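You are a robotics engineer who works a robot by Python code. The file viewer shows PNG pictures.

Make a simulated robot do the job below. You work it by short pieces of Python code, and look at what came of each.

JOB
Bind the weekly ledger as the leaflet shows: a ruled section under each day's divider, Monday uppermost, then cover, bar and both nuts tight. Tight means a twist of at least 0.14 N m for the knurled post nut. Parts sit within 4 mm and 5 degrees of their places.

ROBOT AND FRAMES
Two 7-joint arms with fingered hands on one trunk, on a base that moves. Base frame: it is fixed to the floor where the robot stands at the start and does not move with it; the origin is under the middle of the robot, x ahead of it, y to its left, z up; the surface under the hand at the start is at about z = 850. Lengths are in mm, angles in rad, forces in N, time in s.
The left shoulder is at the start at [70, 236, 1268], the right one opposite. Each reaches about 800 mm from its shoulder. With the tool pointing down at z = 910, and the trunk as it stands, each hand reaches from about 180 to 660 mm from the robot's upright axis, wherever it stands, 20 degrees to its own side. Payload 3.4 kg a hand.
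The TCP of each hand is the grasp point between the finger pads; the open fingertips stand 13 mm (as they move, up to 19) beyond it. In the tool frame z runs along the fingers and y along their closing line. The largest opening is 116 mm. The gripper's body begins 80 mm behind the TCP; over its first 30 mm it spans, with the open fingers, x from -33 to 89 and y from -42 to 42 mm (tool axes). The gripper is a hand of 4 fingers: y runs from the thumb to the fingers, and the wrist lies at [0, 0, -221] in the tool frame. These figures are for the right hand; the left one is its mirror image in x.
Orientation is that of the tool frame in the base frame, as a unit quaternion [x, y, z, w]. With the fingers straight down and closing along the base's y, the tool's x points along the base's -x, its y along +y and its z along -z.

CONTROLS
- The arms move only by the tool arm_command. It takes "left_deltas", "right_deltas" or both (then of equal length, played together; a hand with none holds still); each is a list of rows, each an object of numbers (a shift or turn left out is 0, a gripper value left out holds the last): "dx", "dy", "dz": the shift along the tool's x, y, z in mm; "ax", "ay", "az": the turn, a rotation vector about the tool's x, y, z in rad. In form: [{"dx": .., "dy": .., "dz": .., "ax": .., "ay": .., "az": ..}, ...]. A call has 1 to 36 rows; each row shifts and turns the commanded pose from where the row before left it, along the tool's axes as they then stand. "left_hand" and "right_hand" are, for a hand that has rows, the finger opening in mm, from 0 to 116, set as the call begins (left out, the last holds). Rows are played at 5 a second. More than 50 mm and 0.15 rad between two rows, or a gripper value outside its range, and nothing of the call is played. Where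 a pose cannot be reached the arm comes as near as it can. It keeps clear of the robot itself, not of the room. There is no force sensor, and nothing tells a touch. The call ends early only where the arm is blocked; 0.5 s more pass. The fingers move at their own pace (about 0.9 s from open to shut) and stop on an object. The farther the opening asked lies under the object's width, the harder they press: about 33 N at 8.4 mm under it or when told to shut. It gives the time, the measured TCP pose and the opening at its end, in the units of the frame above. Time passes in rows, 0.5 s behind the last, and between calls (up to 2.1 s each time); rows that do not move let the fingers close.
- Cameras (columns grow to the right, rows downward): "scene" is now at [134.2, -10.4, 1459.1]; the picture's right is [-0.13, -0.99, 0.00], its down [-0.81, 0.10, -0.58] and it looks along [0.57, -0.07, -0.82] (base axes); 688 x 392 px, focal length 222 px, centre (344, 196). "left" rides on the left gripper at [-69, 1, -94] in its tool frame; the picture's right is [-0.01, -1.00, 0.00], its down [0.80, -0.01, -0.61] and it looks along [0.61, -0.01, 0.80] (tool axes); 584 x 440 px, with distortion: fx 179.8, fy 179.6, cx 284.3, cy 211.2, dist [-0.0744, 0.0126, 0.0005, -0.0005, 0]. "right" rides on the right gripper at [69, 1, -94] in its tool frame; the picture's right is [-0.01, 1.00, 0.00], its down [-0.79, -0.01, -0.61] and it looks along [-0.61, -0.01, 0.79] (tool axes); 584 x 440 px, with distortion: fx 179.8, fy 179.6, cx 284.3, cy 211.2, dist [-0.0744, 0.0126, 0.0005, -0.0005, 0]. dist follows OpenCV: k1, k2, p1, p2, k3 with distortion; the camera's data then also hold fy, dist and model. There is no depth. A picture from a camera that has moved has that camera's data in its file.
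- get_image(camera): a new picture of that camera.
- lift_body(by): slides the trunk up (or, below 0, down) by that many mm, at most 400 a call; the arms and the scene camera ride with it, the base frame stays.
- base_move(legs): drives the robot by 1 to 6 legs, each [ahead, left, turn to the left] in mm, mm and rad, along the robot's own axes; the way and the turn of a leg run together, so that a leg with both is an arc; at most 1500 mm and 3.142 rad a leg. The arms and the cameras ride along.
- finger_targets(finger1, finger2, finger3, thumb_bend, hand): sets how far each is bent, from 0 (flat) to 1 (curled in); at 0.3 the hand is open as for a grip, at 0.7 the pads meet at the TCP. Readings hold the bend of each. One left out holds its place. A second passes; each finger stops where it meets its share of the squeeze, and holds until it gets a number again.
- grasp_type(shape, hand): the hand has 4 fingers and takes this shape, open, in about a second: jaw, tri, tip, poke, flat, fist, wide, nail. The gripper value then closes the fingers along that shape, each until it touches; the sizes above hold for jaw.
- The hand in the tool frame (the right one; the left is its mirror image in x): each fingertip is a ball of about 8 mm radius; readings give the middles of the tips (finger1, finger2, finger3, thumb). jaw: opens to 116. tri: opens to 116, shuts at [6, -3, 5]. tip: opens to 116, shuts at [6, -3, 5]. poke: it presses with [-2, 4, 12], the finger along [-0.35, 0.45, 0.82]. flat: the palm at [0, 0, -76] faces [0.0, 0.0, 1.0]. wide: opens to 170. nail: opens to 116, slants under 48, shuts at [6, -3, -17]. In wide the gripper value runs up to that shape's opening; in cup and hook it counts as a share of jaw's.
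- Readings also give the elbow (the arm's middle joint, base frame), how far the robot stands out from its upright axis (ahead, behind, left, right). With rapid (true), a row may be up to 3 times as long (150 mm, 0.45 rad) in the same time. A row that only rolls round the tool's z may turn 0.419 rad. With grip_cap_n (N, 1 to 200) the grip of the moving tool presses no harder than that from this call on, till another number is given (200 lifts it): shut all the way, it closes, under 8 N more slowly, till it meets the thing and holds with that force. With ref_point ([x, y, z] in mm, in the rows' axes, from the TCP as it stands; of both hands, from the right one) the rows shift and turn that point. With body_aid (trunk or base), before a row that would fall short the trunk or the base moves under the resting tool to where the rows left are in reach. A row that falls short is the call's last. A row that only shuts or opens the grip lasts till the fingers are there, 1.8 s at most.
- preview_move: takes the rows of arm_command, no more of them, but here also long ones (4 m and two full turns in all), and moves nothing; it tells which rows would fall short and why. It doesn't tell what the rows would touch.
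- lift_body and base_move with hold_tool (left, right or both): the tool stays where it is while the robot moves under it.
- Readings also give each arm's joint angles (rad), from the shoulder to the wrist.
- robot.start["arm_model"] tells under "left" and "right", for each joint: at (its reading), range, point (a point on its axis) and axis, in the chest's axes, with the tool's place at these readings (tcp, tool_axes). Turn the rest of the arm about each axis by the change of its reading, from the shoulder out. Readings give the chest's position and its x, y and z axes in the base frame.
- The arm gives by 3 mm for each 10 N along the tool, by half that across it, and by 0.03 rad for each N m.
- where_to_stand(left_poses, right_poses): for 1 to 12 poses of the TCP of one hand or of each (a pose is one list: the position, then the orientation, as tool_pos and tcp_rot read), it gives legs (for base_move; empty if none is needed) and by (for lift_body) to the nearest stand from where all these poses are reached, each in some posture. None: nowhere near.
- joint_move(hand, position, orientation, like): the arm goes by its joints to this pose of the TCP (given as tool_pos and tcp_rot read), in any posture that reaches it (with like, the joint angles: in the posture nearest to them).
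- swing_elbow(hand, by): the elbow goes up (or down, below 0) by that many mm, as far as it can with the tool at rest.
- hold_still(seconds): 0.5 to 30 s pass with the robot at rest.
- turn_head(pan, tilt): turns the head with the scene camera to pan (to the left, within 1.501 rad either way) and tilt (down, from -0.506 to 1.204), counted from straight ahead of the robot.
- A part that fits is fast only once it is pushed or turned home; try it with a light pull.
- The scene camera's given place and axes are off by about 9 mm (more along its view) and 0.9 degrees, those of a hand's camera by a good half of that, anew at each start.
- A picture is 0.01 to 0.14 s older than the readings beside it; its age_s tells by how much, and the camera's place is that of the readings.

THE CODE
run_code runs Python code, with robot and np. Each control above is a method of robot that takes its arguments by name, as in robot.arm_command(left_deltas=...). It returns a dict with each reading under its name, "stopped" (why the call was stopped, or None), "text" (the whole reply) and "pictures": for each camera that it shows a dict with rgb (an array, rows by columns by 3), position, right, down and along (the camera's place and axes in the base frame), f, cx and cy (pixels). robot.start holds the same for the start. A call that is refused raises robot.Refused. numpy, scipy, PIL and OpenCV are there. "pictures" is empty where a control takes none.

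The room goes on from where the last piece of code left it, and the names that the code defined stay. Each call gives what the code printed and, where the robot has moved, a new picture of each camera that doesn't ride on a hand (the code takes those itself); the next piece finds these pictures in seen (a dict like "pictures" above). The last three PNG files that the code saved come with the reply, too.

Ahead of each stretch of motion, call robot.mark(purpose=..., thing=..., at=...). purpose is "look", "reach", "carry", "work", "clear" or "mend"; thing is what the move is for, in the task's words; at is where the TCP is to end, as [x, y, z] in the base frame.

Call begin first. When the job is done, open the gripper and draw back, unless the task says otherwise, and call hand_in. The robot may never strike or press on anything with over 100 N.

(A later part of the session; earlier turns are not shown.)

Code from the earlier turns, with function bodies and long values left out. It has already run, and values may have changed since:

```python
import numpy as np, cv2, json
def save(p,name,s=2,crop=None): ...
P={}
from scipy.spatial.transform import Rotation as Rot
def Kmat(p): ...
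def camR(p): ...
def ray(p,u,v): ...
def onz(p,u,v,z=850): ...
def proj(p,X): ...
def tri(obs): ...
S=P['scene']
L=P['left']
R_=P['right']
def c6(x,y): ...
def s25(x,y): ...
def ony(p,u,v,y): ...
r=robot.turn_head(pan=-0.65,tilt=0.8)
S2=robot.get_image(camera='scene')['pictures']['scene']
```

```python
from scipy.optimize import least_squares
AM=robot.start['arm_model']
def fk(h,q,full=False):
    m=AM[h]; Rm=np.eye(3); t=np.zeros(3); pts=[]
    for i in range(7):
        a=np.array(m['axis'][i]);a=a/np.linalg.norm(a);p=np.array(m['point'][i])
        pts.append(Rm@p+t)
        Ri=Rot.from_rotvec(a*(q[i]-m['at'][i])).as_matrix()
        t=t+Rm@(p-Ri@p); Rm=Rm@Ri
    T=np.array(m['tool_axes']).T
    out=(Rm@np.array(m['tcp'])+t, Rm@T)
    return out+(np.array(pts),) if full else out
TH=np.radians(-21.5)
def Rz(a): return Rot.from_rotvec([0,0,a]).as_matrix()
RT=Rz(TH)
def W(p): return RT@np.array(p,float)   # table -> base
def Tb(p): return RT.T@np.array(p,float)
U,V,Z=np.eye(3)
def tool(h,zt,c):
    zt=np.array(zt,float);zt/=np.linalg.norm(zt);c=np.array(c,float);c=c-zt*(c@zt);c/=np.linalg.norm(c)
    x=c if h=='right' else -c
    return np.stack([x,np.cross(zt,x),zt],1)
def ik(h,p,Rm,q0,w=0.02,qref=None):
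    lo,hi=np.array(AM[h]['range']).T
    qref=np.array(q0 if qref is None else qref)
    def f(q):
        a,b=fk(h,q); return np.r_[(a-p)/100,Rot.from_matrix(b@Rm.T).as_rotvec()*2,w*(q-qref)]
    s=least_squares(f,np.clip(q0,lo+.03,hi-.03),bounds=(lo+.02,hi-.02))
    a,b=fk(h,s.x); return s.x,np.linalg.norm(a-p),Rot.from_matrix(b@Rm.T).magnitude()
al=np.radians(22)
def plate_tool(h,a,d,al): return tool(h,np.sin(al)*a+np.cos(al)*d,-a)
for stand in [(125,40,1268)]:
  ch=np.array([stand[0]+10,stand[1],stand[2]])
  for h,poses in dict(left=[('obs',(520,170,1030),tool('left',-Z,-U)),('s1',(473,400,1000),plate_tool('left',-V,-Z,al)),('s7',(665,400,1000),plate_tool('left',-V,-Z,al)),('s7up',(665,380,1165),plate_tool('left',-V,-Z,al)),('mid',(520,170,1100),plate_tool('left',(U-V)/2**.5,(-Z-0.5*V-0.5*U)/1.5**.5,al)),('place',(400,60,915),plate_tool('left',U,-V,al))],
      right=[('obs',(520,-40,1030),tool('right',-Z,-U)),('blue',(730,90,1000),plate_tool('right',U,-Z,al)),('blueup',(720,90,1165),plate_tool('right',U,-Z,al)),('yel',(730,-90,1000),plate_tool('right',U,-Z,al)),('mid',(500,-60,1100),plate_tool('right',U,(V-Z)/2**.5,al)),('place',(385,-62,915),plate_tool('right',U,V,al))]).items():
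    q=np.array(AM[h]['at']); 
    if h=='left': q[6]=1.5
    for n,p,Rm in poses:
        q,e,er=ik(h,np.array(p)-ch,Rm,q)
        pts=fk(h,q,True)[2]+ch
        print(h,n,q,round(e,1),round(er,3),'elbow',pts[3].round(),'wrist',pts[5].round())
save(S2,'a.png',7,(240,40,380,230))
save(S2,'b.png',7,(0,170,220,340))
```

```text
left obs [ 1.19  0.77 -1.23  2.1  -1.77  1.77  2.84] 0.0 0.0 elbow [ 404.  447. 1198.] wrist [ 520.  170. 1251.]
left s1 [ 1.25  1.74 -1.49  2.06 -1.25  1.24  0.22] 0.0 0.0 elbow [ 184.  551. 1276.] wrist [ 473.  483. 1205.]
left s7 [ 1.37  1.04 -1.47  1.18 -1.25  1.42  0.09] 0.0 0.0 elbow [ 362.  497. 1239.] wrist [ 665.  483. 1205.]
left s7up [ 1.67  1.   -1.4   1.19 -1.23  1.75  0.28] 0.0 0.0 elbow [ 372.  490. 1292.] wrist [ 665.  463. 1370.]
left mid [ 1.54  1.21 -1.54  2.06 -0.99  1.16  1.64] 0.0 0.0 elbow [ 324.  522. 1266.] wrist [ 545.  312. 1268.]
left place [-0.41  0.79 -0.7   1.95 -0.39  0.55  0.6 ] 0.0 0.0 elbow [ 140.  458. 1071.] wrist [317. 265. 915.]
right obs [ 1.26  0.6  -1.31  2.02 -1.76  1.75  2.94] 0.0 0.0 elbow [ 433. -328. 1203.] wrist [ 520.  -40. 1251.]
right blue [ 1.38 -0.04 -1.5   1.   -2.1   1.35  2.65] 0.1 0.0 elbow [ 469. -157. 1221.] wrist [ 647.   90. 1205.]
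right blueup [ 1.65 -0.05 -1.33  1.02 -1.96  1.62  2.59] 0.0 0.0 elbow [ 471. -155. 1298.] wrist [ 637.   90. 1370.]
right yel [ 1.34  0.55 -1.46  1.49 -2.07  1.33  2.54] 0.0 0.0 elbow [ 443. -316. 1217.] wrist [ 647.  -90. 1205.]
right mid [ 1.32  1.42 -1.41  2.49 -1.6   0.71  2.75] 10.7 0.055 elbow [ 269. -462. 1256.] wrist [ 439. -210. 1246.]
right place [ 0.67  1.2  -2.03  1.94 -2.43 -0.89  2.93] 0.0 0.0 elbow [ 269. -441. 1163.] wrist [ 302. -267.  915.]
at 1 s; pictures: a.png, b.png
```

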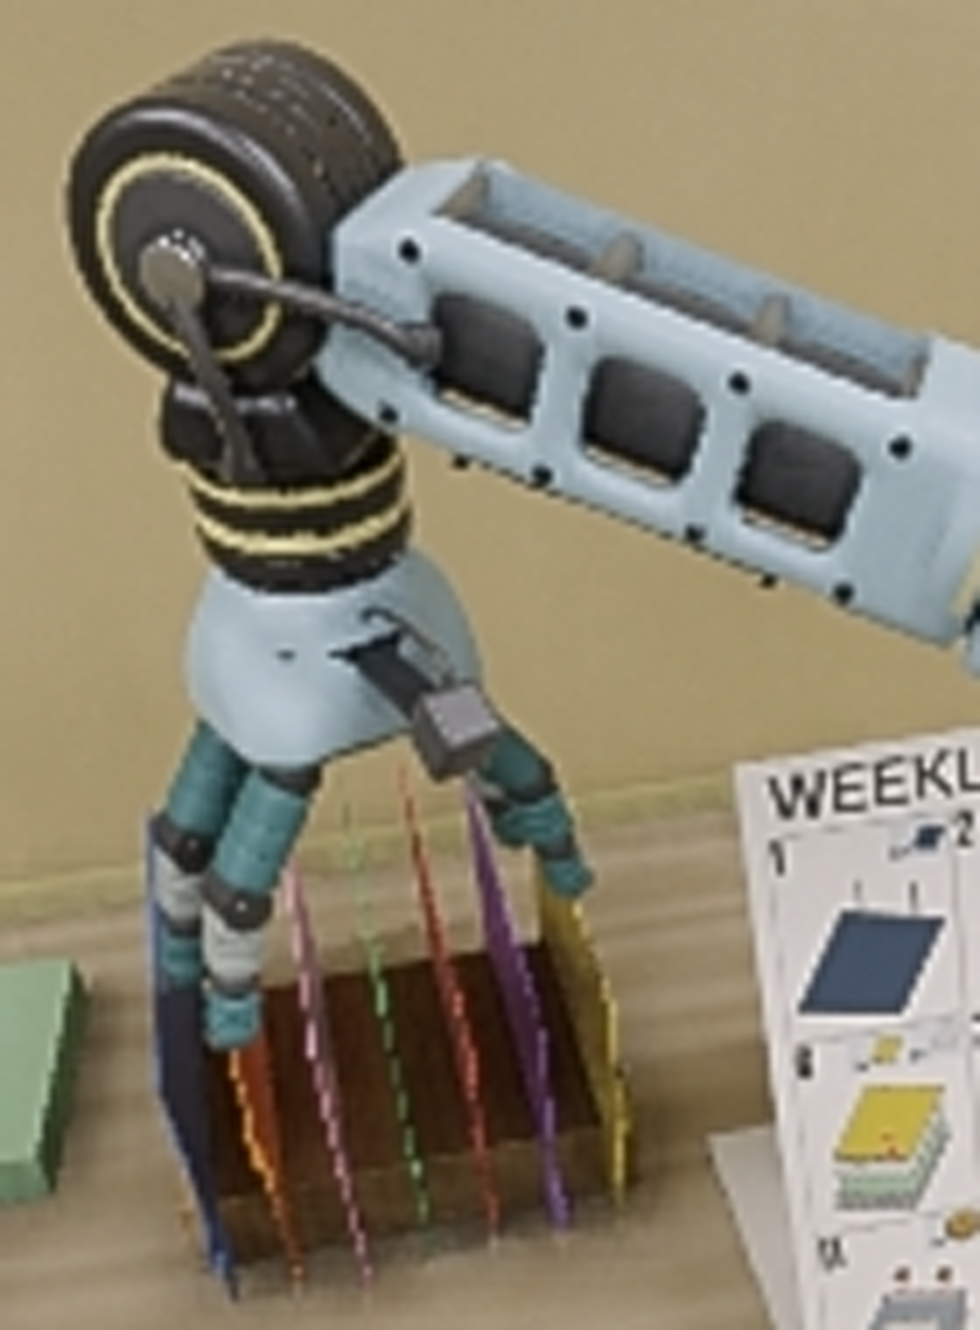

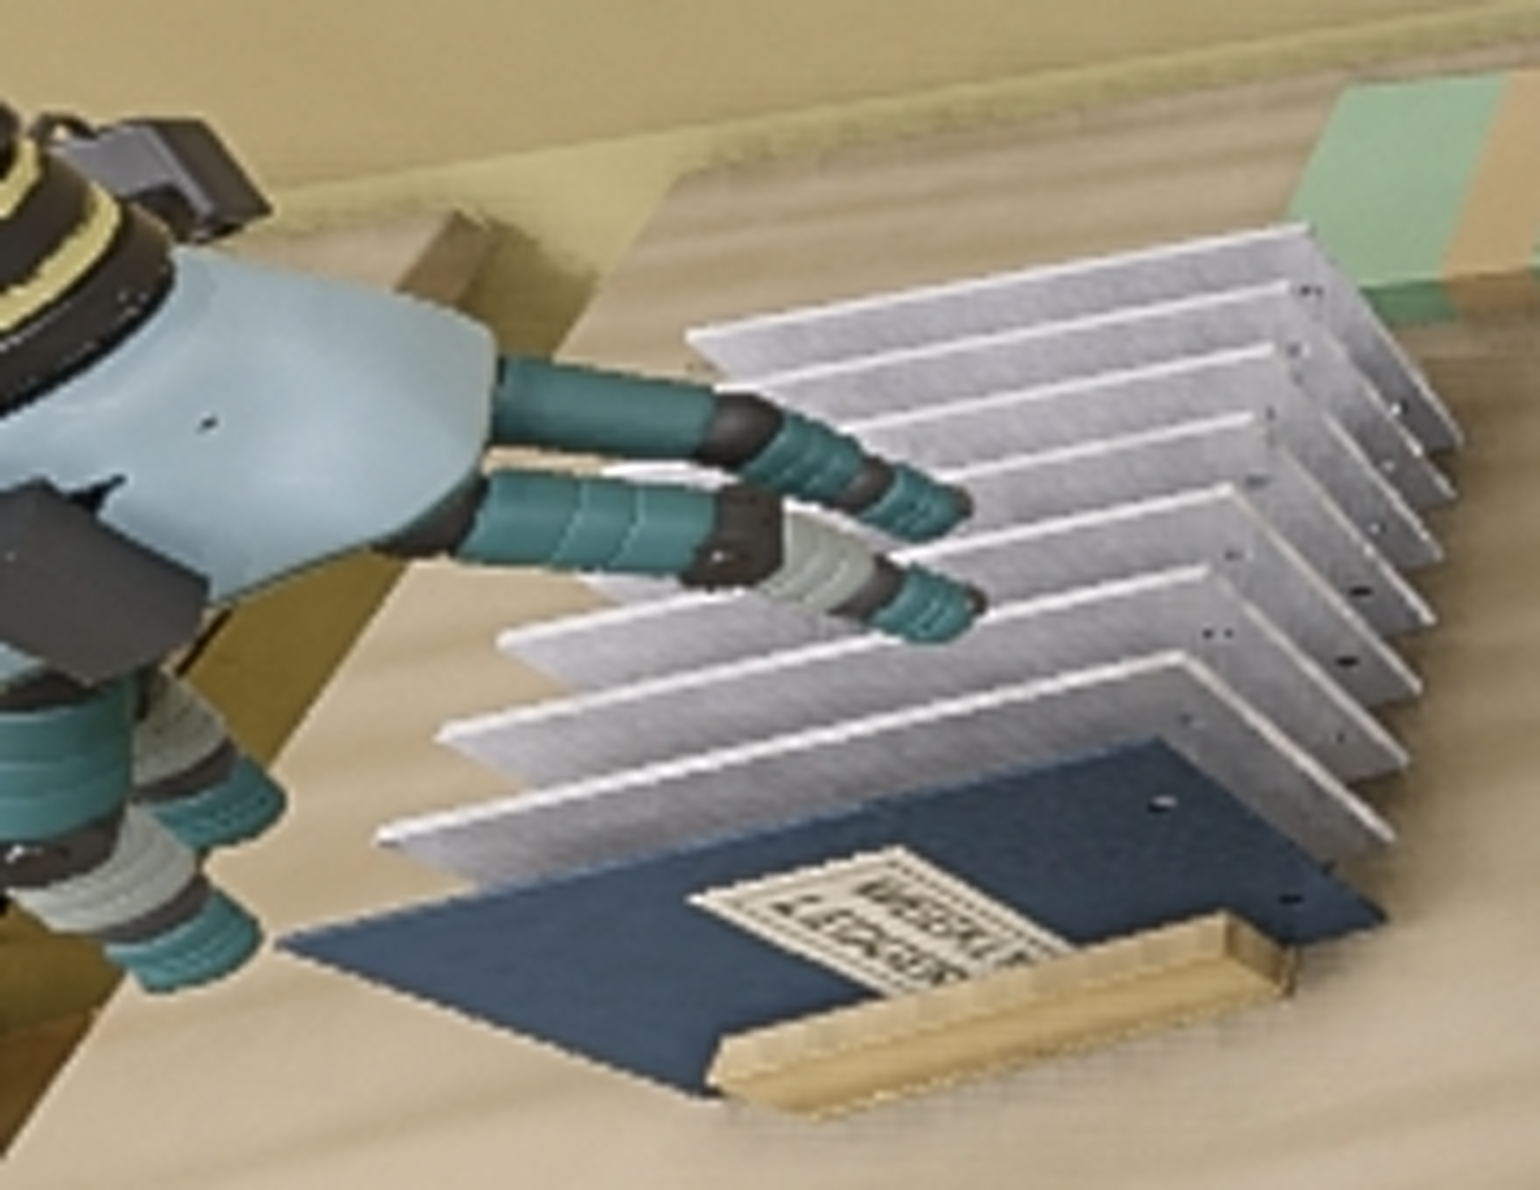

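```python
th=TH
d=W((120,40,0))[:2]-np.array([-5.2,0.7])
Vm=np.array([[np.sin(th)/th,-(1-np.cos(th))/th],[(1-np.cos(th))/th,np.sin(th)/th]])
a=np.linalg.solve(Vm,d); print(d,a)
ST={}
def upd(r):
    for k,v in r.items():
        if k not in('pictures','text'): ST[k]=v
    return r
def show(r=None):
    if r is not None: upd(r); print('stopped',r['stopped'],'t',r['time_s'])
    for h in('left','right'):
        Rm=RT.T@Rot.from_quat(ST[h+'_tcp_rot']).as_matrix()
        print(h,Tb(ST[h+'_tool_pos']).round(1),'z',Rm[:,2].round(3),'y',Rm[:,1].round(3),'open',ST[h+'_opening'],'q',ST[h+'_joint angles'],'elb',Tb(ST[h+'_elbow']).round())
robot.mark(purpose='reach',thing='stand in front of the ledger and the racks',at=[541,-214,1117])
r=robot.base_move(legs=[[float(a[0]),float(a[1]),float(th)]],hold_tool='right')
show(r)
r=robot.turn_head(pan=0.0,tilt=1.05)
print(r['text']); show(r)
VIEWS=[]
def snap(c,tag=''):
    r=robot.get_image(camera=c); p=dict(r['pictures'][c]); p['cam']=c; p['tag']=tag
    upd(r)
    p['st']=dict(ST); VIEWS.append(p); p['id']=len(VIEWS)-1
    return p
for c in ('scene','left','right'):
    P[c]['cam']=c; P[c]['st']=robot.start; P[c]['tag']='start'; P[c]['id']=len(VIEWS); VIEWS.append(P[c])
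print(robot.get_image(camera='left').keys())
for c in ('scene','left','right'):
    p=snap(c,'stand'); save(p,c+'.png',2.5); print(p['id'],p['position'])
```

```text
[131.51  -7.46] [131.36  17.3 ]
stopped None t 5.1
left [ 651.6  232.4 1111.4] z [-0. -0. -1.] y [ 0.  1. -0.] open 116.0 q [1.452, 0.665, -1.203, 1.513, -1.686, 1.859, -0.756] elb [ 427.  423. 1251.]
right [ 580.1   -1.1 1118.7] z [ 0. -0. -1.] y [-0.36  0.93 -0.  ] open 115.9 q [1.484, 0.368, -1.244, 1.646, -1.639, 1.871, 2.449] elb [ 457. -268. 1257.]
time_s: 6.5
left_tool_pos: [691.2, -22.9, 1110.5]
left_tcp_rot: [0.188, 0.982, -0.001, -0.001]
left_opening: 116.0
left_shape: jaw
left_bend: [0.3, 0.3, 0.3, 0.3]
left_fingertips: [[-18.9, 66.2, 4.9], [19.3, 65.9, 4.8], [19.7, -65.8, 4.8], [-18.3, -65.5, 5.2]]
left_joint angles: [1.452, 0.663, -1.203, 1.513, -1.686, 1.859, -0.756]
left_elbow: [552.1, 238.2, 1250.7]
right_tool_pos: [541.1, -216.0, 1119.6]
right_tcp_rot: [0.001, 1.0, -0.001, 0.0]
right_opening: 115.9
right_shape: jaw
right_bend: [0.3, 0.3, 0.3, 0.3]
right_fingertips: [[18.8, 66.3, 4.5], [-18.9, 66.1, 5.3], [-19.3, -65.7, 4.9], [19.2, -65.9, 4.9]]
right_joint angles: [1.484, 0.368, -1.244, 1.644, -1.639, 1.871, 2.449]
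right_elbow: [329.0, -417.8, 1252.4]
trunk travel left (down, up): [-775.0, 165.0]
robot x, y, heading: [129.6, -7.3, -0.377]
stands out: [622.0, 263.0, 459.0, 377.0]
chest position: [135.8, -8.5, 1267.7]
chest axes: [[0.9297, -0.3684, -0.0033], [0.3684, 0.9297, -0.0005], [0.0033, -0.0008, 1.0]]
head pan, tilt: [0.0, 1.049]
stopped None t 6.5
left [ 651.5  232.  1110.5] z [-0. -0. -1.] y [ 0.  1. -0.] open 116.0 q [1.452, 0.663, -1.203, 1.513, -1.686, 1.859, -0.756] elb [ 426.  424. 1251.]
right [ 582.6   -2.7 1119.6] z [ 0. -0. -1.] y [-0.36  0.93 -0.  ] open 115.9 q [1.484, 0.368, -1.244, 1.644, -1.639, 1.871, 2.449] elb [ 459. -268. 1252.]
dict_keys(['stopped', 'text', 'taken', 'pictures'])
3 [ 250.1  -53.4 1451.8]
4 [ 754.5  -47.8 1205.4]
5 [ 473.3 -214.6 1213. ]
at 7 s; pictures: scene, scene.png, left.png, right.png
```

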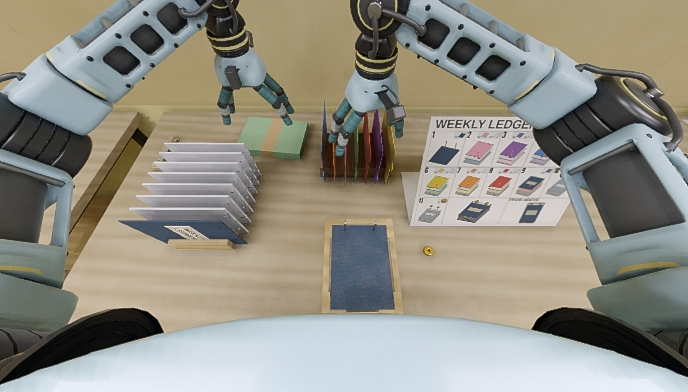

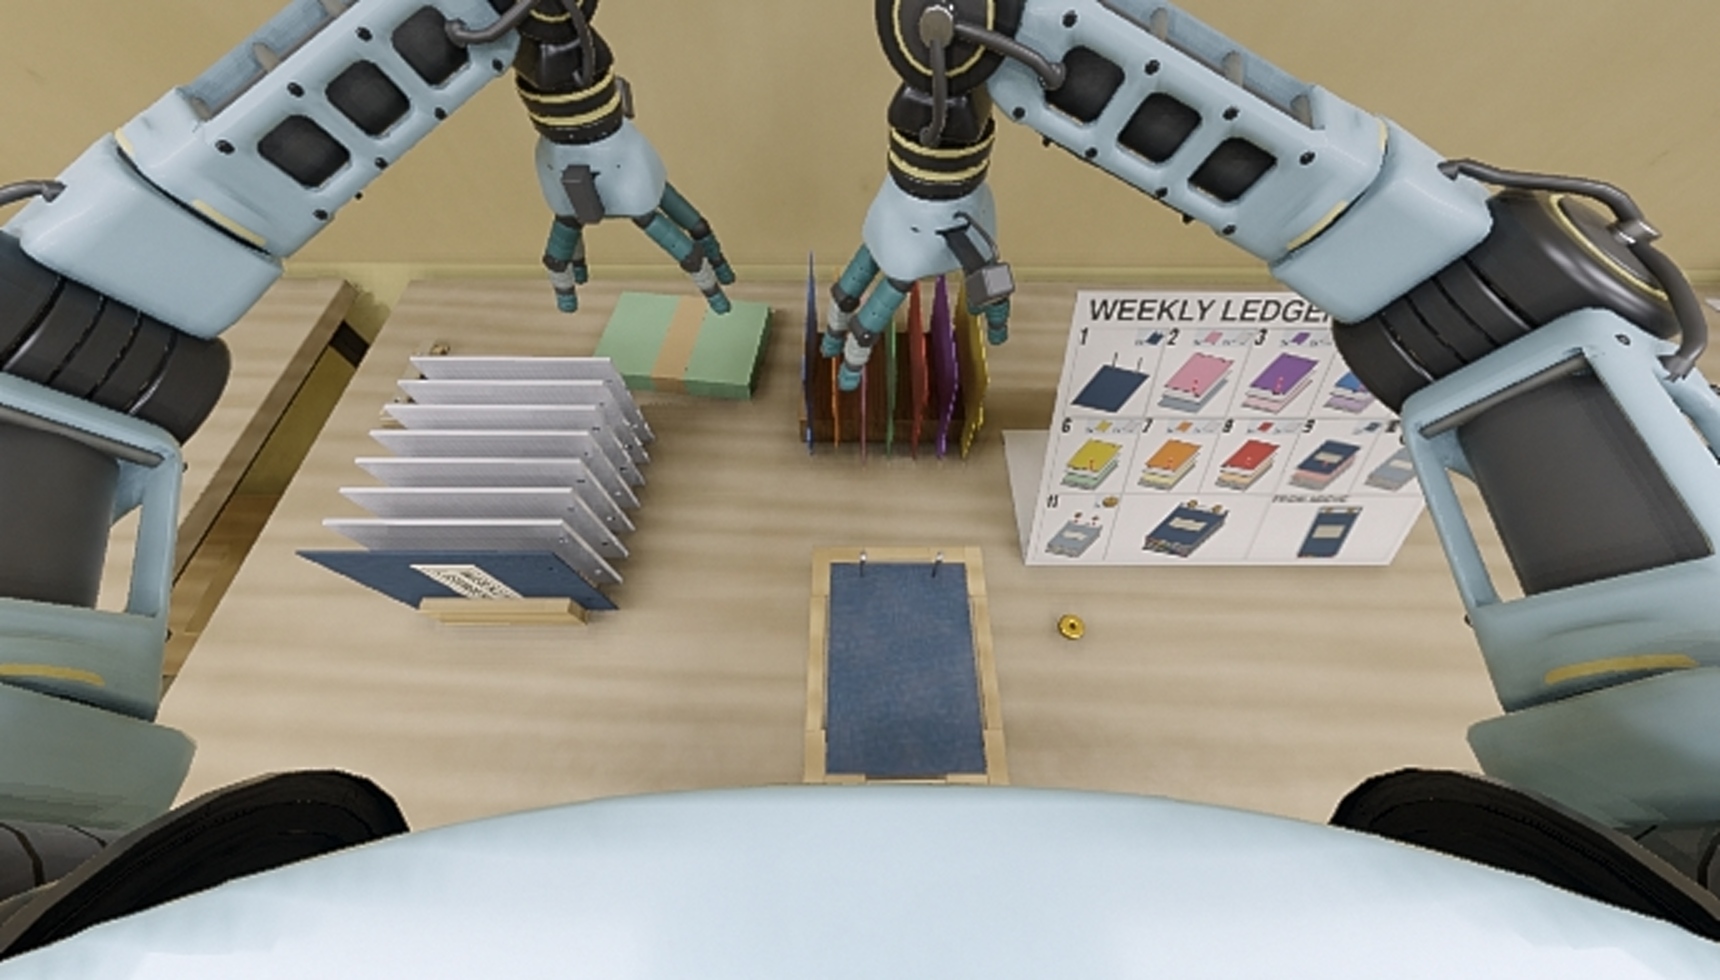

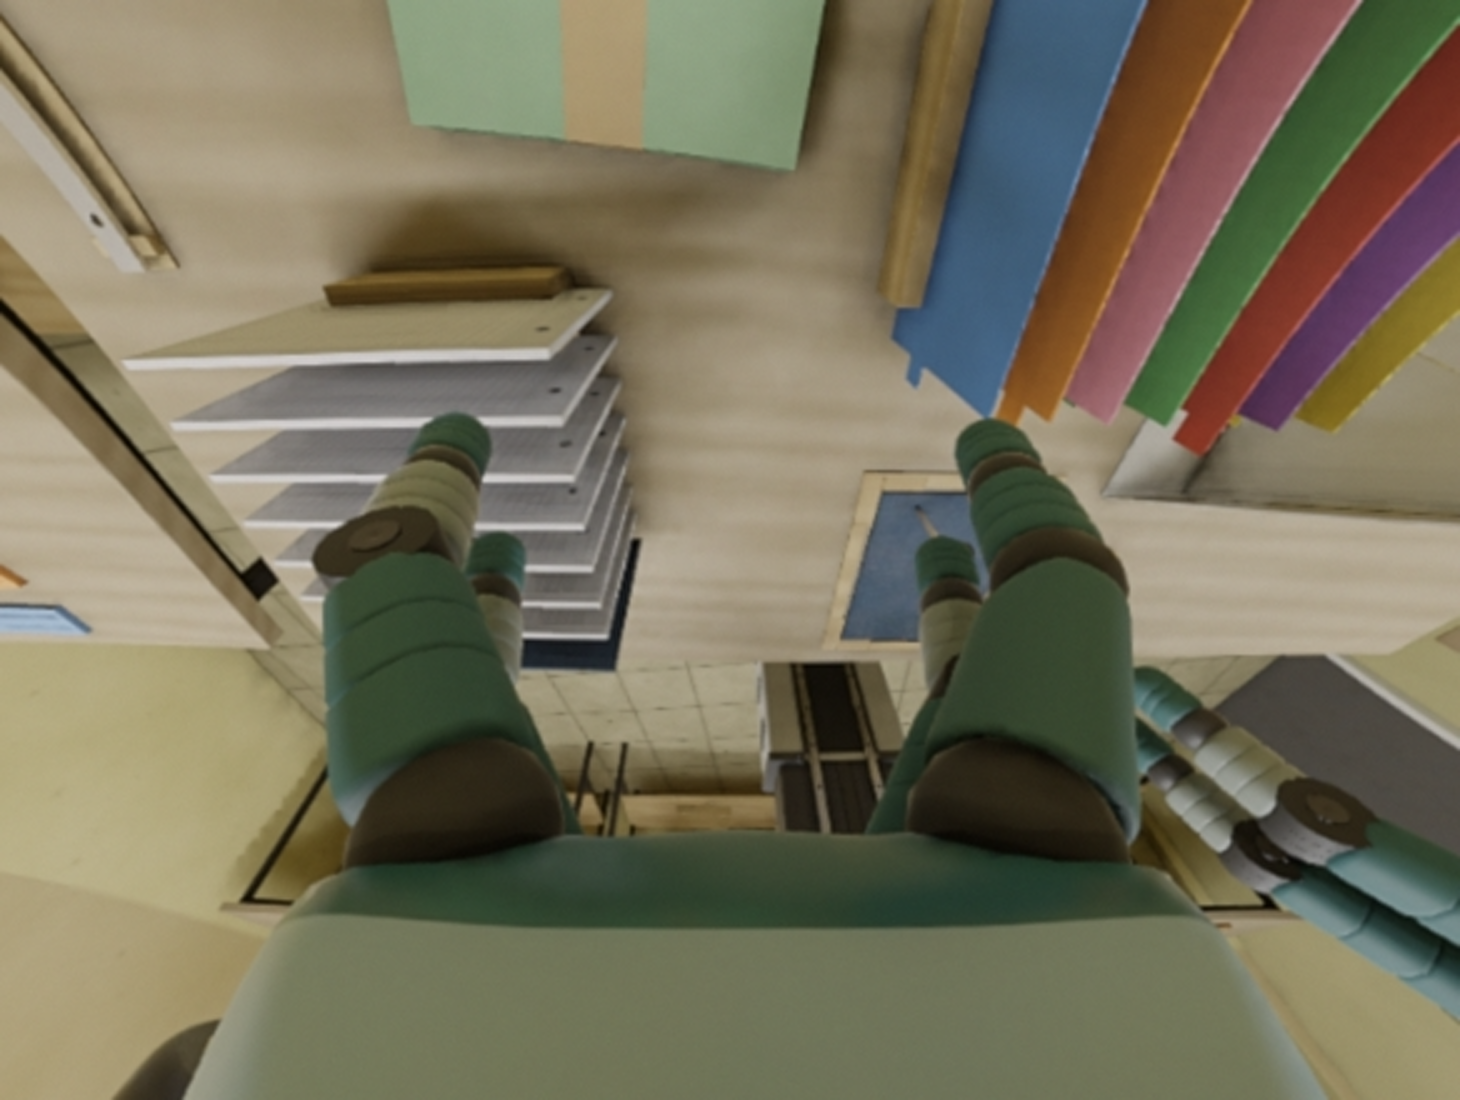

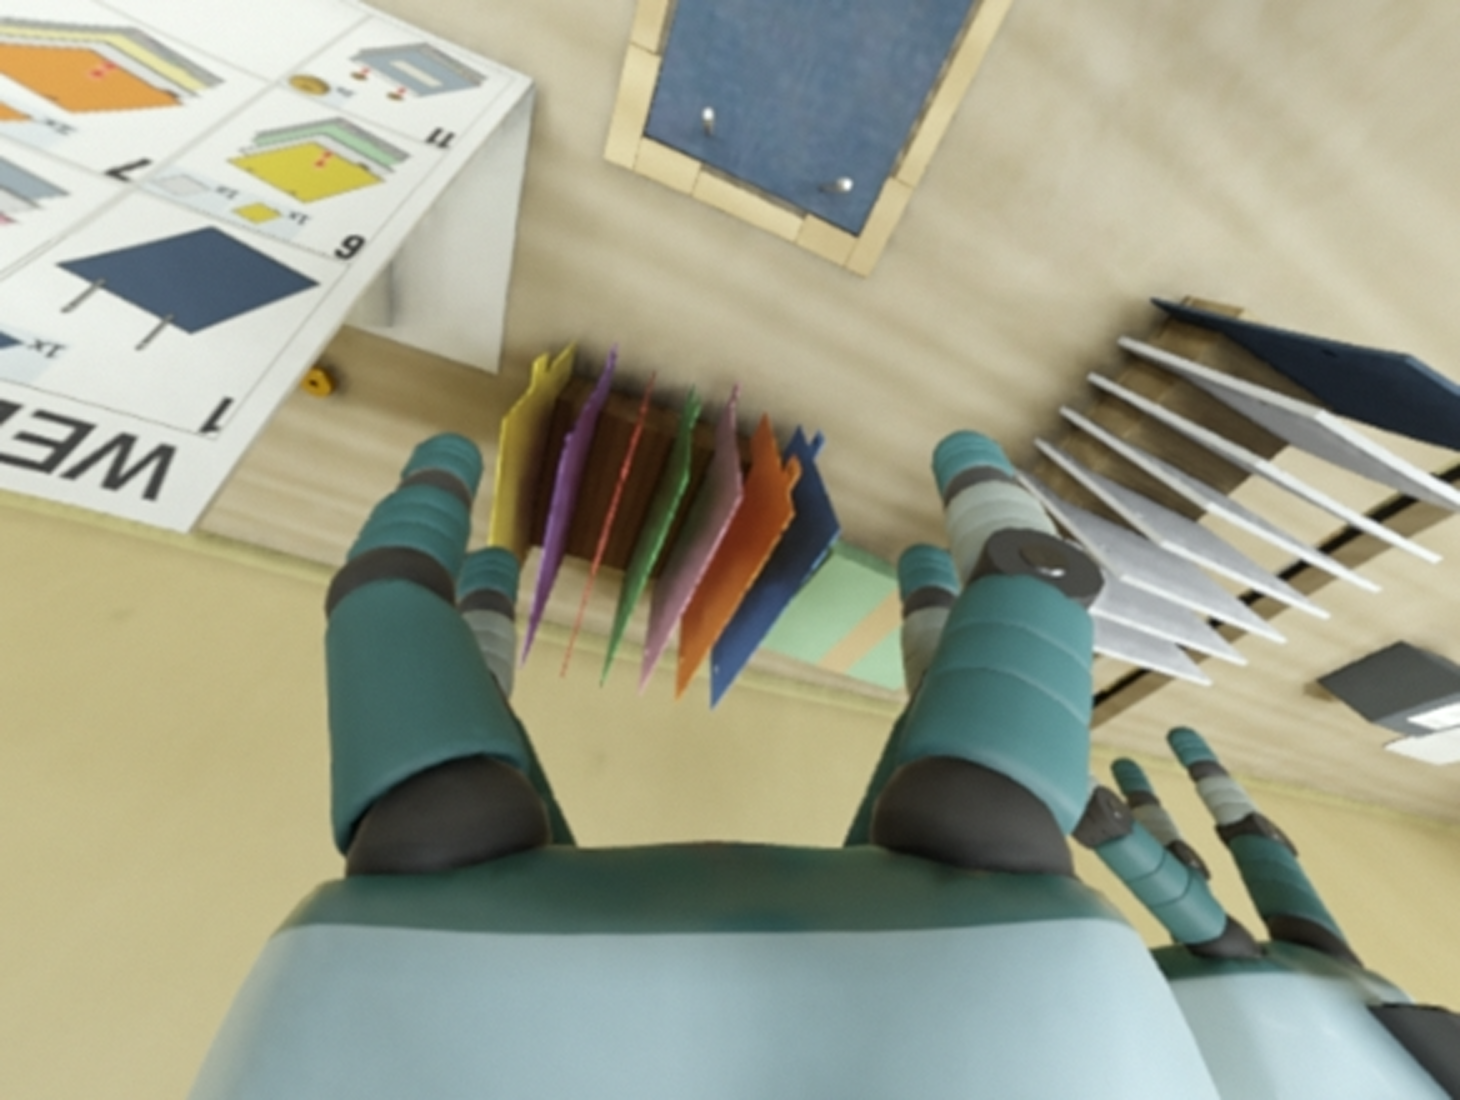

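```python
S3,L4,R5=VIEWS[3:6]
print(robot.get_image(camera='left')['taken'])
print('bar near end',Tb(onz(L4,*s25(131,269),870)),'hole',Tb(onz(L4,*s25(97,220),870)), 'cradle far',Tb(onz(S3,*s25(440,347),865)))
save(S3,'a.png',9,(405,110,575,232))
save(L4,'b.png',7,(340,90,560,210))
save(R5,'c.png',8,(185,25,375,220))
```

```text
bar near end [690.12 639.95 870.  ] hole [717.96 639.18 870.  ] cradle far [823.51 640.47 865.  ]
at 7 s; pictures: a.png, b.png, c.png
```

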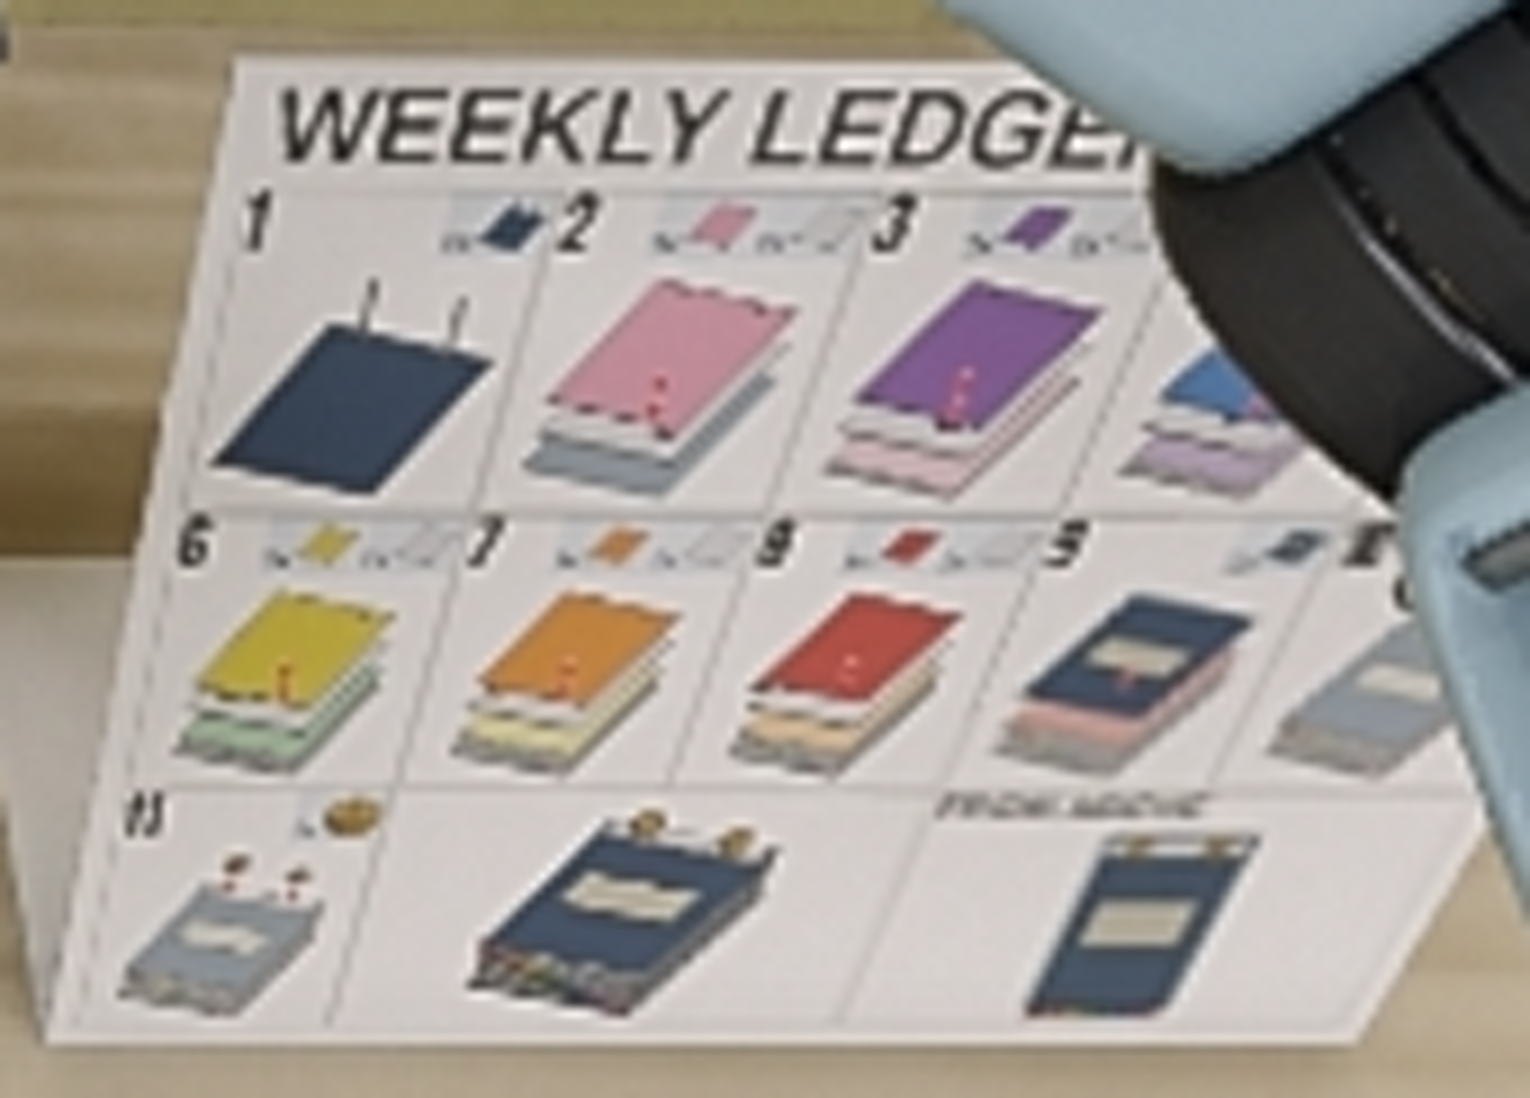

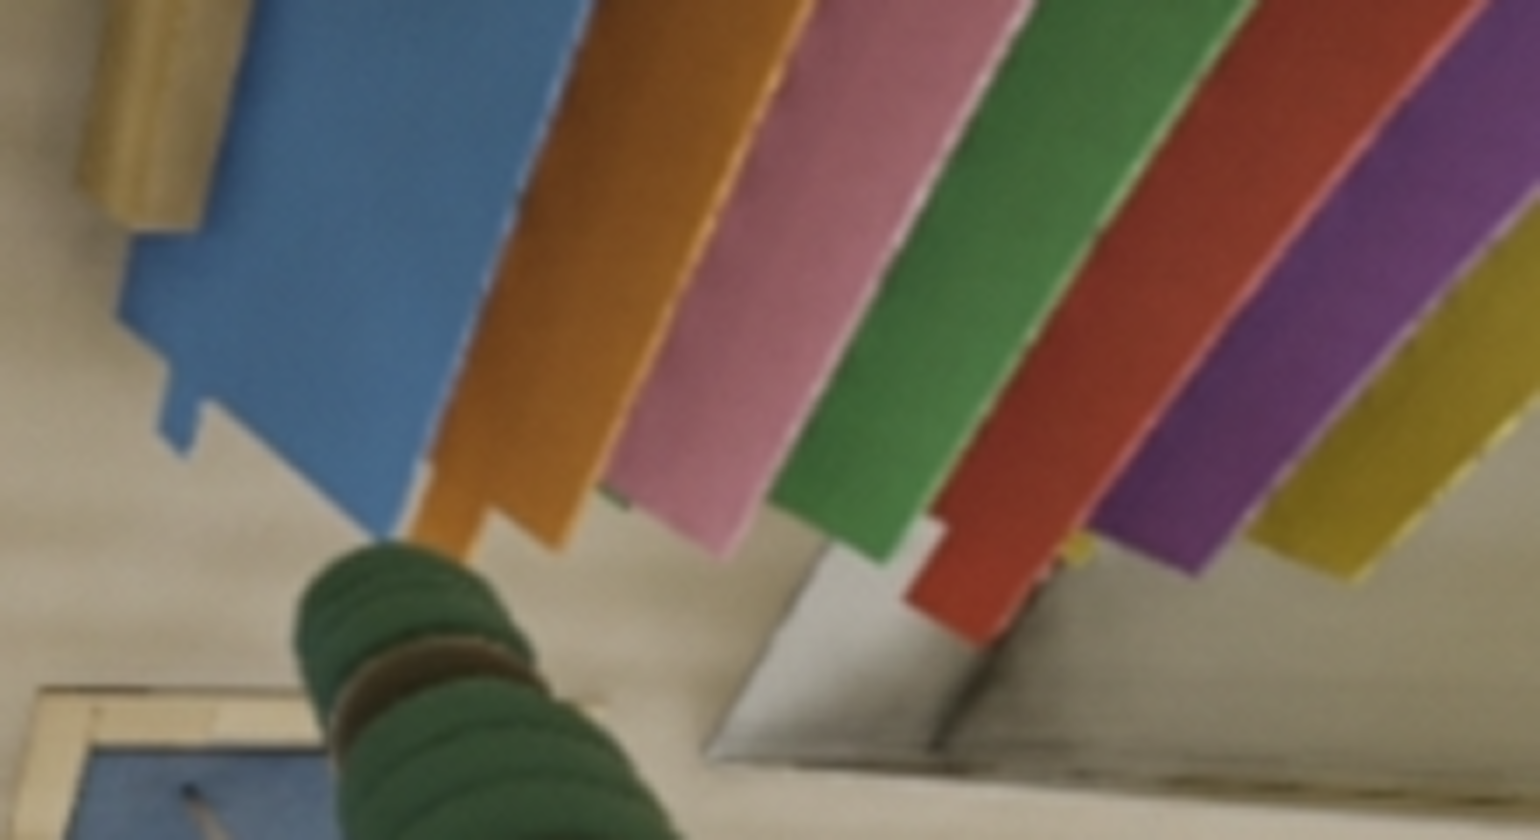

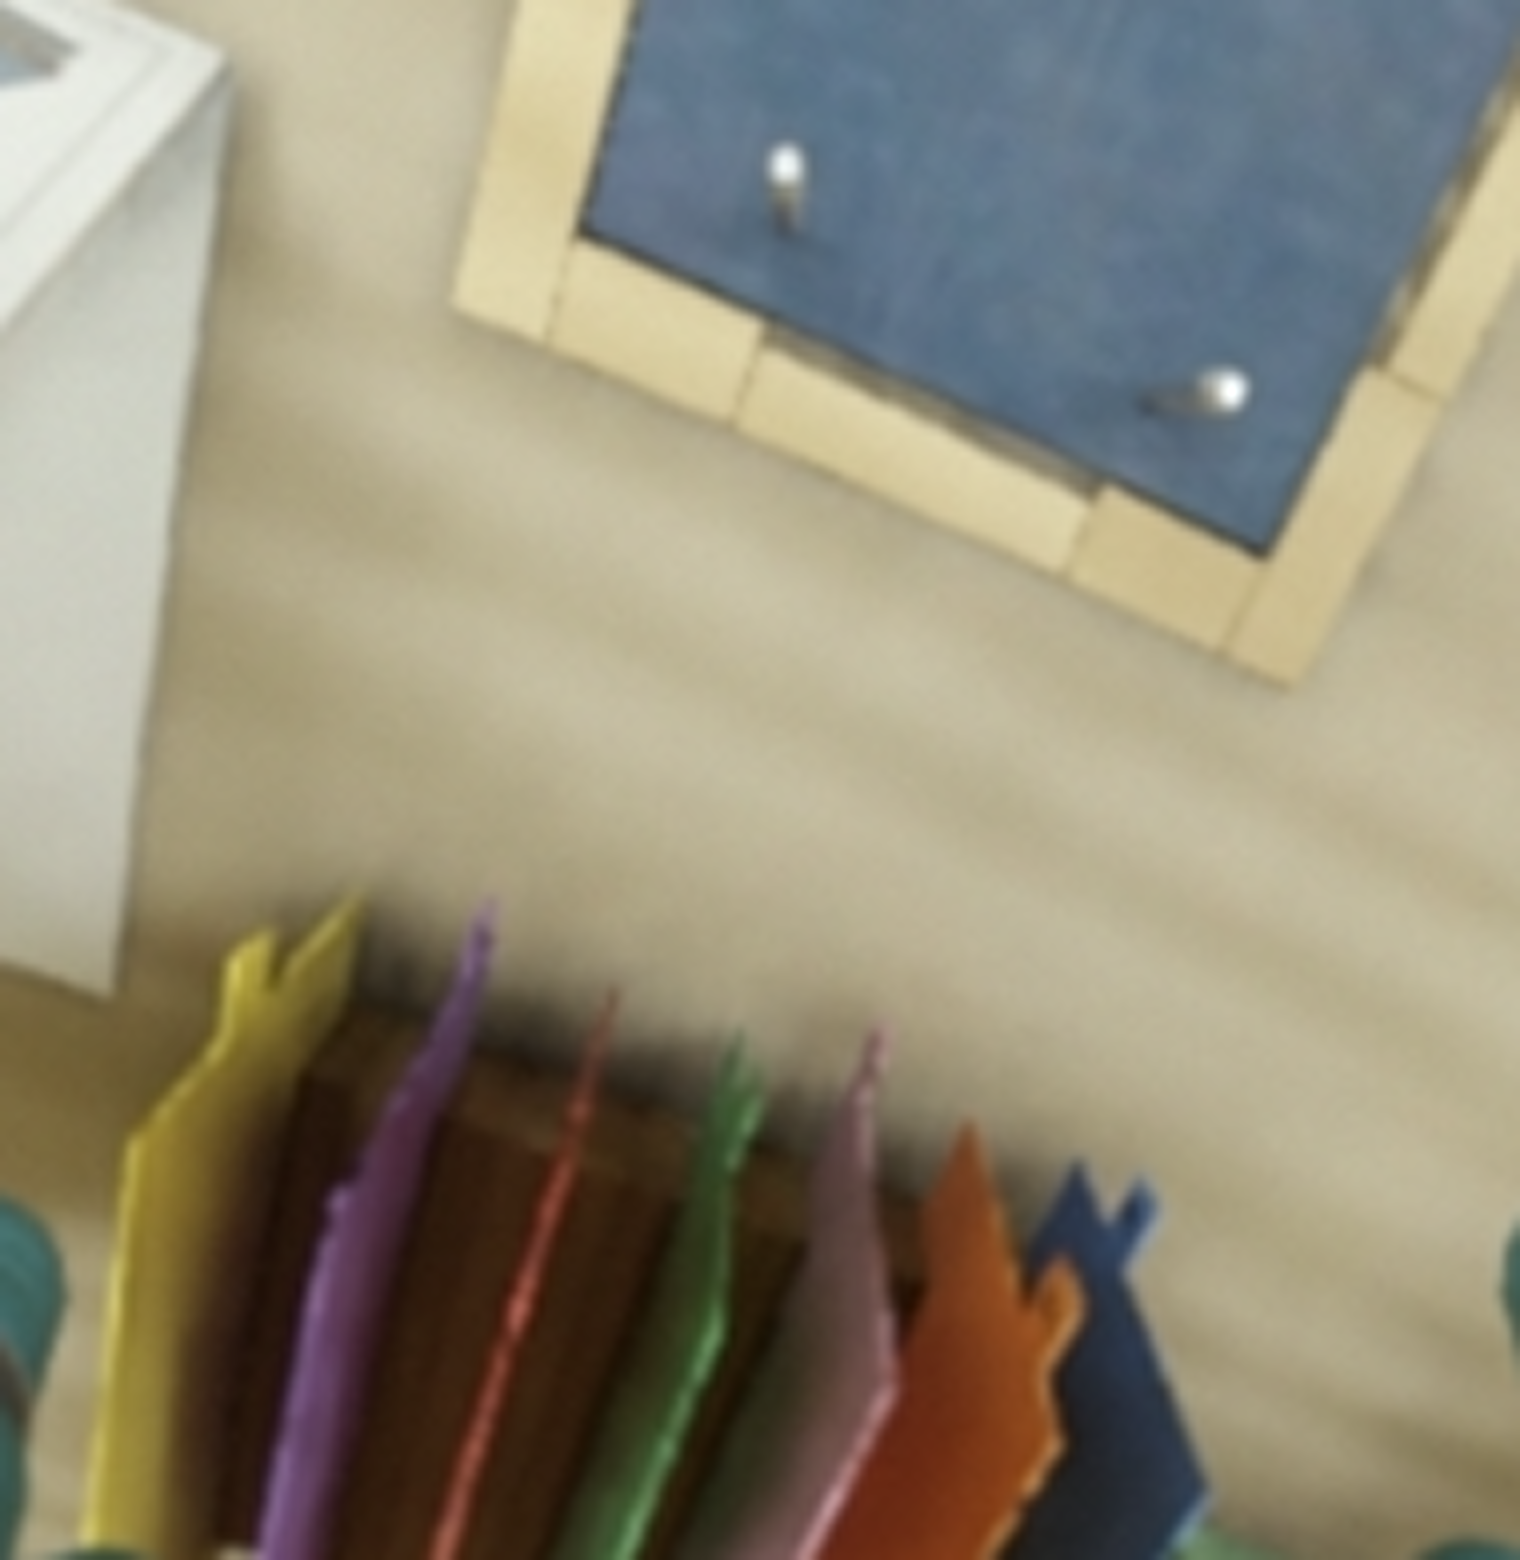

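```python
from scipy.spatial.transform import Slerp
from scipy.ndimage import gaussian_filter1d
def cur(h): return Tb(ST[h+'_tool_pos']), RT.T@Rot.from_quat(ST[h+'_tcp_rot']).as_matrix()
def plan(start,wps,vmax=40,wmax=0.125,sig=0.7,ease=1.5,n=None):
    """wps: (pos,R[,mm per row]) in table frame -> list of poses, one a row"""
    pts=[start]+[(np.array(w[0],float),w[1]) for w in wps]
    s=[0]
    for (a,A),(b,B),w in zip(pts[:-1],pts[1:],wps):
        v=w[2] if len(w)>2 else vmax
        s.append(s[-1]+max(np.linalg.norm(b-a)/v,Rot.from_matrix(A.T@B).magnitude()/wmax,1e-3))
    s=np.array(s); N=int(s[-1]*20)+5; ss=np.linspace(0,s[-1],N)
    Pp=np.stack([np.interp(ss,s,[p[0][i] for p in pts]) for i in range(3)],1)
    Q=Slerp(s,Rot.from_matrix([p[1] for p in pts]))(ss).as_quat()
    for i in range(1,N):
        if Q[i]@Q[i-1]<0: Q[i]*=-1
    X=np.c_[Pp,Q]; k=N-1
    if sig>0 and len(wps)>1:
        Xe=np.r_[2*X[0]-X[k:0:-1],X,2*X[-1]-X[-2::-1]]
        X=gaussian_filter1d(Xe,min(sig*N/s[-1],N/5),axis=0,mode='nearest')[k:k+N]
    n=n or max(1,int(np.ceil(s[-1]+ease)))
    t=np.linspace(0,n,n*50+1); e=min(max(ease,1e-3),n/2)
    vel=np.minimum(1,np.minimum(t,n-t)/e); cs=np.r_[0,np.cumsum((vel[1:]+vel[:-1])/2)]; cs=cs/cs[-1]*s[-1]
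    out=[]
    for i in range(1,n+1):
        x=np.array([np.interp(cs[i*50],ss,X[:,j]) for j in range(7)])
        out.append((x[:3],Rot.from_quat(x[3:]).as_matrix()))
    out[-1]=pts[-1]
    return out
def rows_of(start,poses):
    rows=[];p,A=start
    for b,B in poses:
        d=A.T@(b-p);a=Rot.from_matrix(A.T@B).as_rotvec()
        rows.append(dict(zip(['dx','dy','dz','ax','ay','az'],[float(round(x,5)) for x in np.r_[d,a]])));p,A=b,B
    return rows
# ---- obstacles (table frame)
def box(lo,hi): lo=np.array(lo,float);hi=np.array(hi,float);return ((lo+hi)/2,np.eye(3),(hi-lo)/2)
OB={'table':box((230,-2000,800),(1010,750,850)),'frame':box((260,-98,850),(520,95,859)),
 'postL':box((479,35,850),(485,41,917)),'postR':box((479,-45,850),(485,-39,917)),
 'srack':box((422,335,850),(688,482,905)),'drack':box((668,-110,850),(815,112,905)),
 'cover':box((439,300,862),(443,516,1016)),'bundle':box((740,150,850),(905,380,895)),'nut1':box((406,-200,850),(436,-170,863)),
 'lfoot':box((496,-570,850),(692,-149,856))}
for i in range(7): OB['s%d'%(i+1)]=box((470.5+32*i,302,862),(475.5+32*i,514,1014))
DIV=['blue','orange','pink','green','red','purple','yellow']
for i,nm in enumerate(DIV): OB[nm]=box((620,89-30*i,862),(850,91-30*i,1014))
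_e=np.array([151,0,262.]);_l=np.linalg.norm(_e);_e/=_l
OB['leaflet']=(np.array([572,-360,981.]),np.stack([_e,V,np.cross(_e,V)],1),np.array([_l/2,211,3]))
def sdf(b,X):
    q=np.abs((X-b[0])@b[1])-b[2]; return np.linalg.norm(np.maximum(q,0),axis=1)+np.minimum(q.max(1),0)
def hand_sph(h,p,A,op):
    sx=1 if h=='right' else -1
    S_=[(0,0,-98,42),(0,0,-140,36),(0,0,-175,36),(0,0,-221,52),(sx*73,0,-98,20),(sx*45,0,-115,15)]
    for x in(-19,19):
        for sg in(-1,1):
            S_+=[(x,sg*(op/2+8),5,8.5),(x,sg*(op/2+9),-12,9),(x,sg*max(op/2+10,30),-35,11),(x,sg*max(op/4+14,30),-60,11)]
    S_=np.array(S_,float); return S_[:,:3]@A.T+p,S_[:,3]
def arm_sph(h):
    p,A=cur(h); X,r=hand_sph(h,p,A,ST[h+'_opening']); e=Tb(ST[h+'_elbow']); w=p-221*A[:,2]
    F=np.linspace(w,e,8); return np.r_[X,F],np.r_[r,np.linspace(48,58,8)]
def clear(h,poses,op,held=None,skip=(),other=True,top=4):
    res={}
    o='right' if h=='left' else 'left'; OX,Or=arm_sph(o)
    for i,(p,A) in enumerate(poses):
        sets=[('hand',)+hand_sph(h,p,A,op)]
        if held is not None: sets.append(('held',held@A.T+p,np.zeros(len(held))))
        for nm,X,r in sets:
            for k,b in OB.items():
                if k in skip or (nm,k) in skip: continue
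                d=(sdf(b,X)-r).min()
                if d<res.get((nm,k),(1e9,))[0]: res[(nm,k)]=(round(float(d),1),i)
            if other:
                d=(np.linalg.norm(X[:,None]-OX[None],axis=2)-r[:,None]-Or[None]).min()
                if d<res.get((nm,'other'),(1e9,))[0]: res[(nm,'other')]=(round(float(d),1),i)
    return sorted(res.items(),key=lambda kv:kv[1][0])[:top]
def go(left=None,right=None,lh=None,rh=None,**kw):
    a={}
    n=max(len(left or []),len(right or []))
    for h,ps,g in(('left',left,lh),('right',right,rh)):
        if ps:
            a[h+'_deltas']=rows_of(cur(h),list(ps)+[ps[-1]]*(n-len(ps)))
            if g is not None: a[h+'_hand']=g
    r=robot.arm_command(**a,**kw); upd(r)
    for h,ps in(('left',left),('right',right)):
        if ps:
            p,A=cur(h); print(h,'err',(p-ps[-1][0]).round(1),np.degrees(Rot.from_matrix(A@ps[-1][1].T).as_rotvec()).round(2),'open',ST[h+'_opening'],'q',ST[h+'_joint angles'])
    print('rows',n,'t',r['time_s'],'stopped',r['stopped'])
    return r
def prev(h,poses):
    rows=rows_of(cur(h),poses)
    r=robot.preview_move(**{h+'_deltas':rows}); return r['text']
def mark(purpose,thing,p): robot.mark(purpose=purpose,thing=thing,at=[float(round(x,1)) for x in W(p)])
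AL=np.radians(30)
t22=np.radians(22)
R_OBS=(np.array([490,-135,955.]),tool('right',(0,np.sin(t22),-np.cos(t22)),-U))
A_SEC=plate_tool('left',-V,-Z,AL)
pl=plan(cur('left'),[((473,400,1070),A_SEC)])
pr=plan(cur('right'),[((520,-90,1060),tool('right',(0,.2,-1),(-1,-.15,0))),R_OBS])
print(len(pl),len(pr)); print(clear('left',pl,60),clear('right',pr,60))
print(prev('left',pl)); print(prev('right',pr))
```

```text
15 8
[(('hand', 'cover'), (31.9, 14)), (('hand', 's2'), (33.8, 14)), (('hand', 's3'), (38.9, 13)), (('hand', 's1'), (39.3, 11))] [(('hand', 'leaflet'), (20.7, 7)), (('hand', 'postR'), (63.1, 7)), (('hand', 'yellow'), (68.0, 2)), (('hand', 'lfoot'), (71.6, 7))]
every row is in reach
left fingertips at the last pose, as now bent (base frame): [[528.0, 236.0, 1058.0], [516.0, 205.0, 1077.0], [639.0, 157.0, 1077.0], [651.0, 187.0, 1058.0]]
every row is in reach
right fingertips at the last pose, as now bent (base frame): [[410.0, -239.0, 975.0], [445.0, -253.0, 975.0], [400.0, -367.0, 926.0], [365.0, -353.0, 926.0]]
at 7 s; pictures: scene
```

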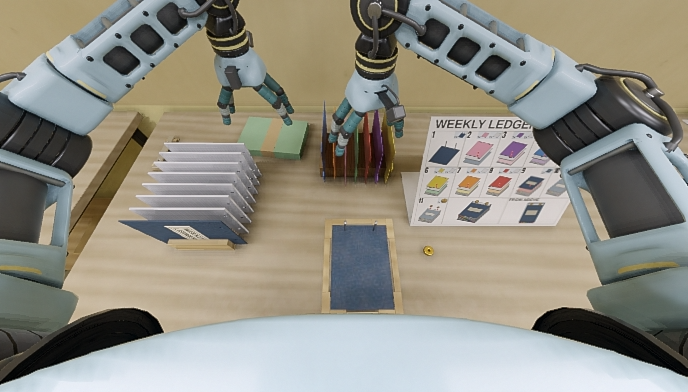

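```python
pr=plan(cur('right'),[((520,-90,1060),tool('right',(0,.2,-1),(-1,-.15,0))),R_OBS],n=15)
mark('reach','first ruled section',(473,400,1070))
go(left=pl,right=pr,lh=20,rh=8); show()
print(ST['left_fingertips'],ST['right_fingertips'],ST['left_bend'],ST['chest position'])
for c in ('scene','left','right'):
    p=snap(c,'pre1'); save(p,c+'.png',2.5); print(p['id'],Tb(p['position']))
```

```text
left err [-1.3 -1.6  1.8] [ 0.3   0.03 -0.01] open 20.5 q [1.131, 1.794, -1.201, 2.011, -0.997, 1.37, 0.157]
right err [-1.5  0.6 -0. ] [-0.14 -0.23  0.21] open 6.8 q [1.04, 1.257, -1.375, 2.208, -1.646, 1.11, 2.452]
rows 15 t 10.9 stopped None
left [ 471.7  398.4 1071.8] z [-0.   -0.49 -0.87] y [-1.  0.  0.] open 20.5 q [1.131, 1.794, -1.201, 2.011, -0.997, 1.37, 0.157] elb [ 168.  553. 1293.]
right [ 488.5 -134.4  955. ] z [ 0.    0.37 -0.93] y [-0.01  0.93  0.37] open 6.8 q [1.04, 1.257, -1.375, 2.208, -1.646, 1.11, 2.452] elb [ 292. -447. 1216.]
[[-19.0, 18.2, 5.7], [18.4, 18.3, 4.8], [18.9, -17.4, 4.5], [-19.0, -18.0, 3.5]] [[19.1, 11.7, 3.7], [-19.1, 12.0, 3.1], [-18.8, -11.5, 3.8], [19.3, -12.4, 4.6]] [0.63, 0.63, 0.63, 0.63] [133.5, -6.8, 1268.3]
6 [ 249.61   41.9  1451.5 ]
7 [ 469.78  504.26 1118.6 ]
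8 [ 420.73 -169.6  1043.2 ]
at 11 s; pictures: scene, scene.png, left.png, right.png
```

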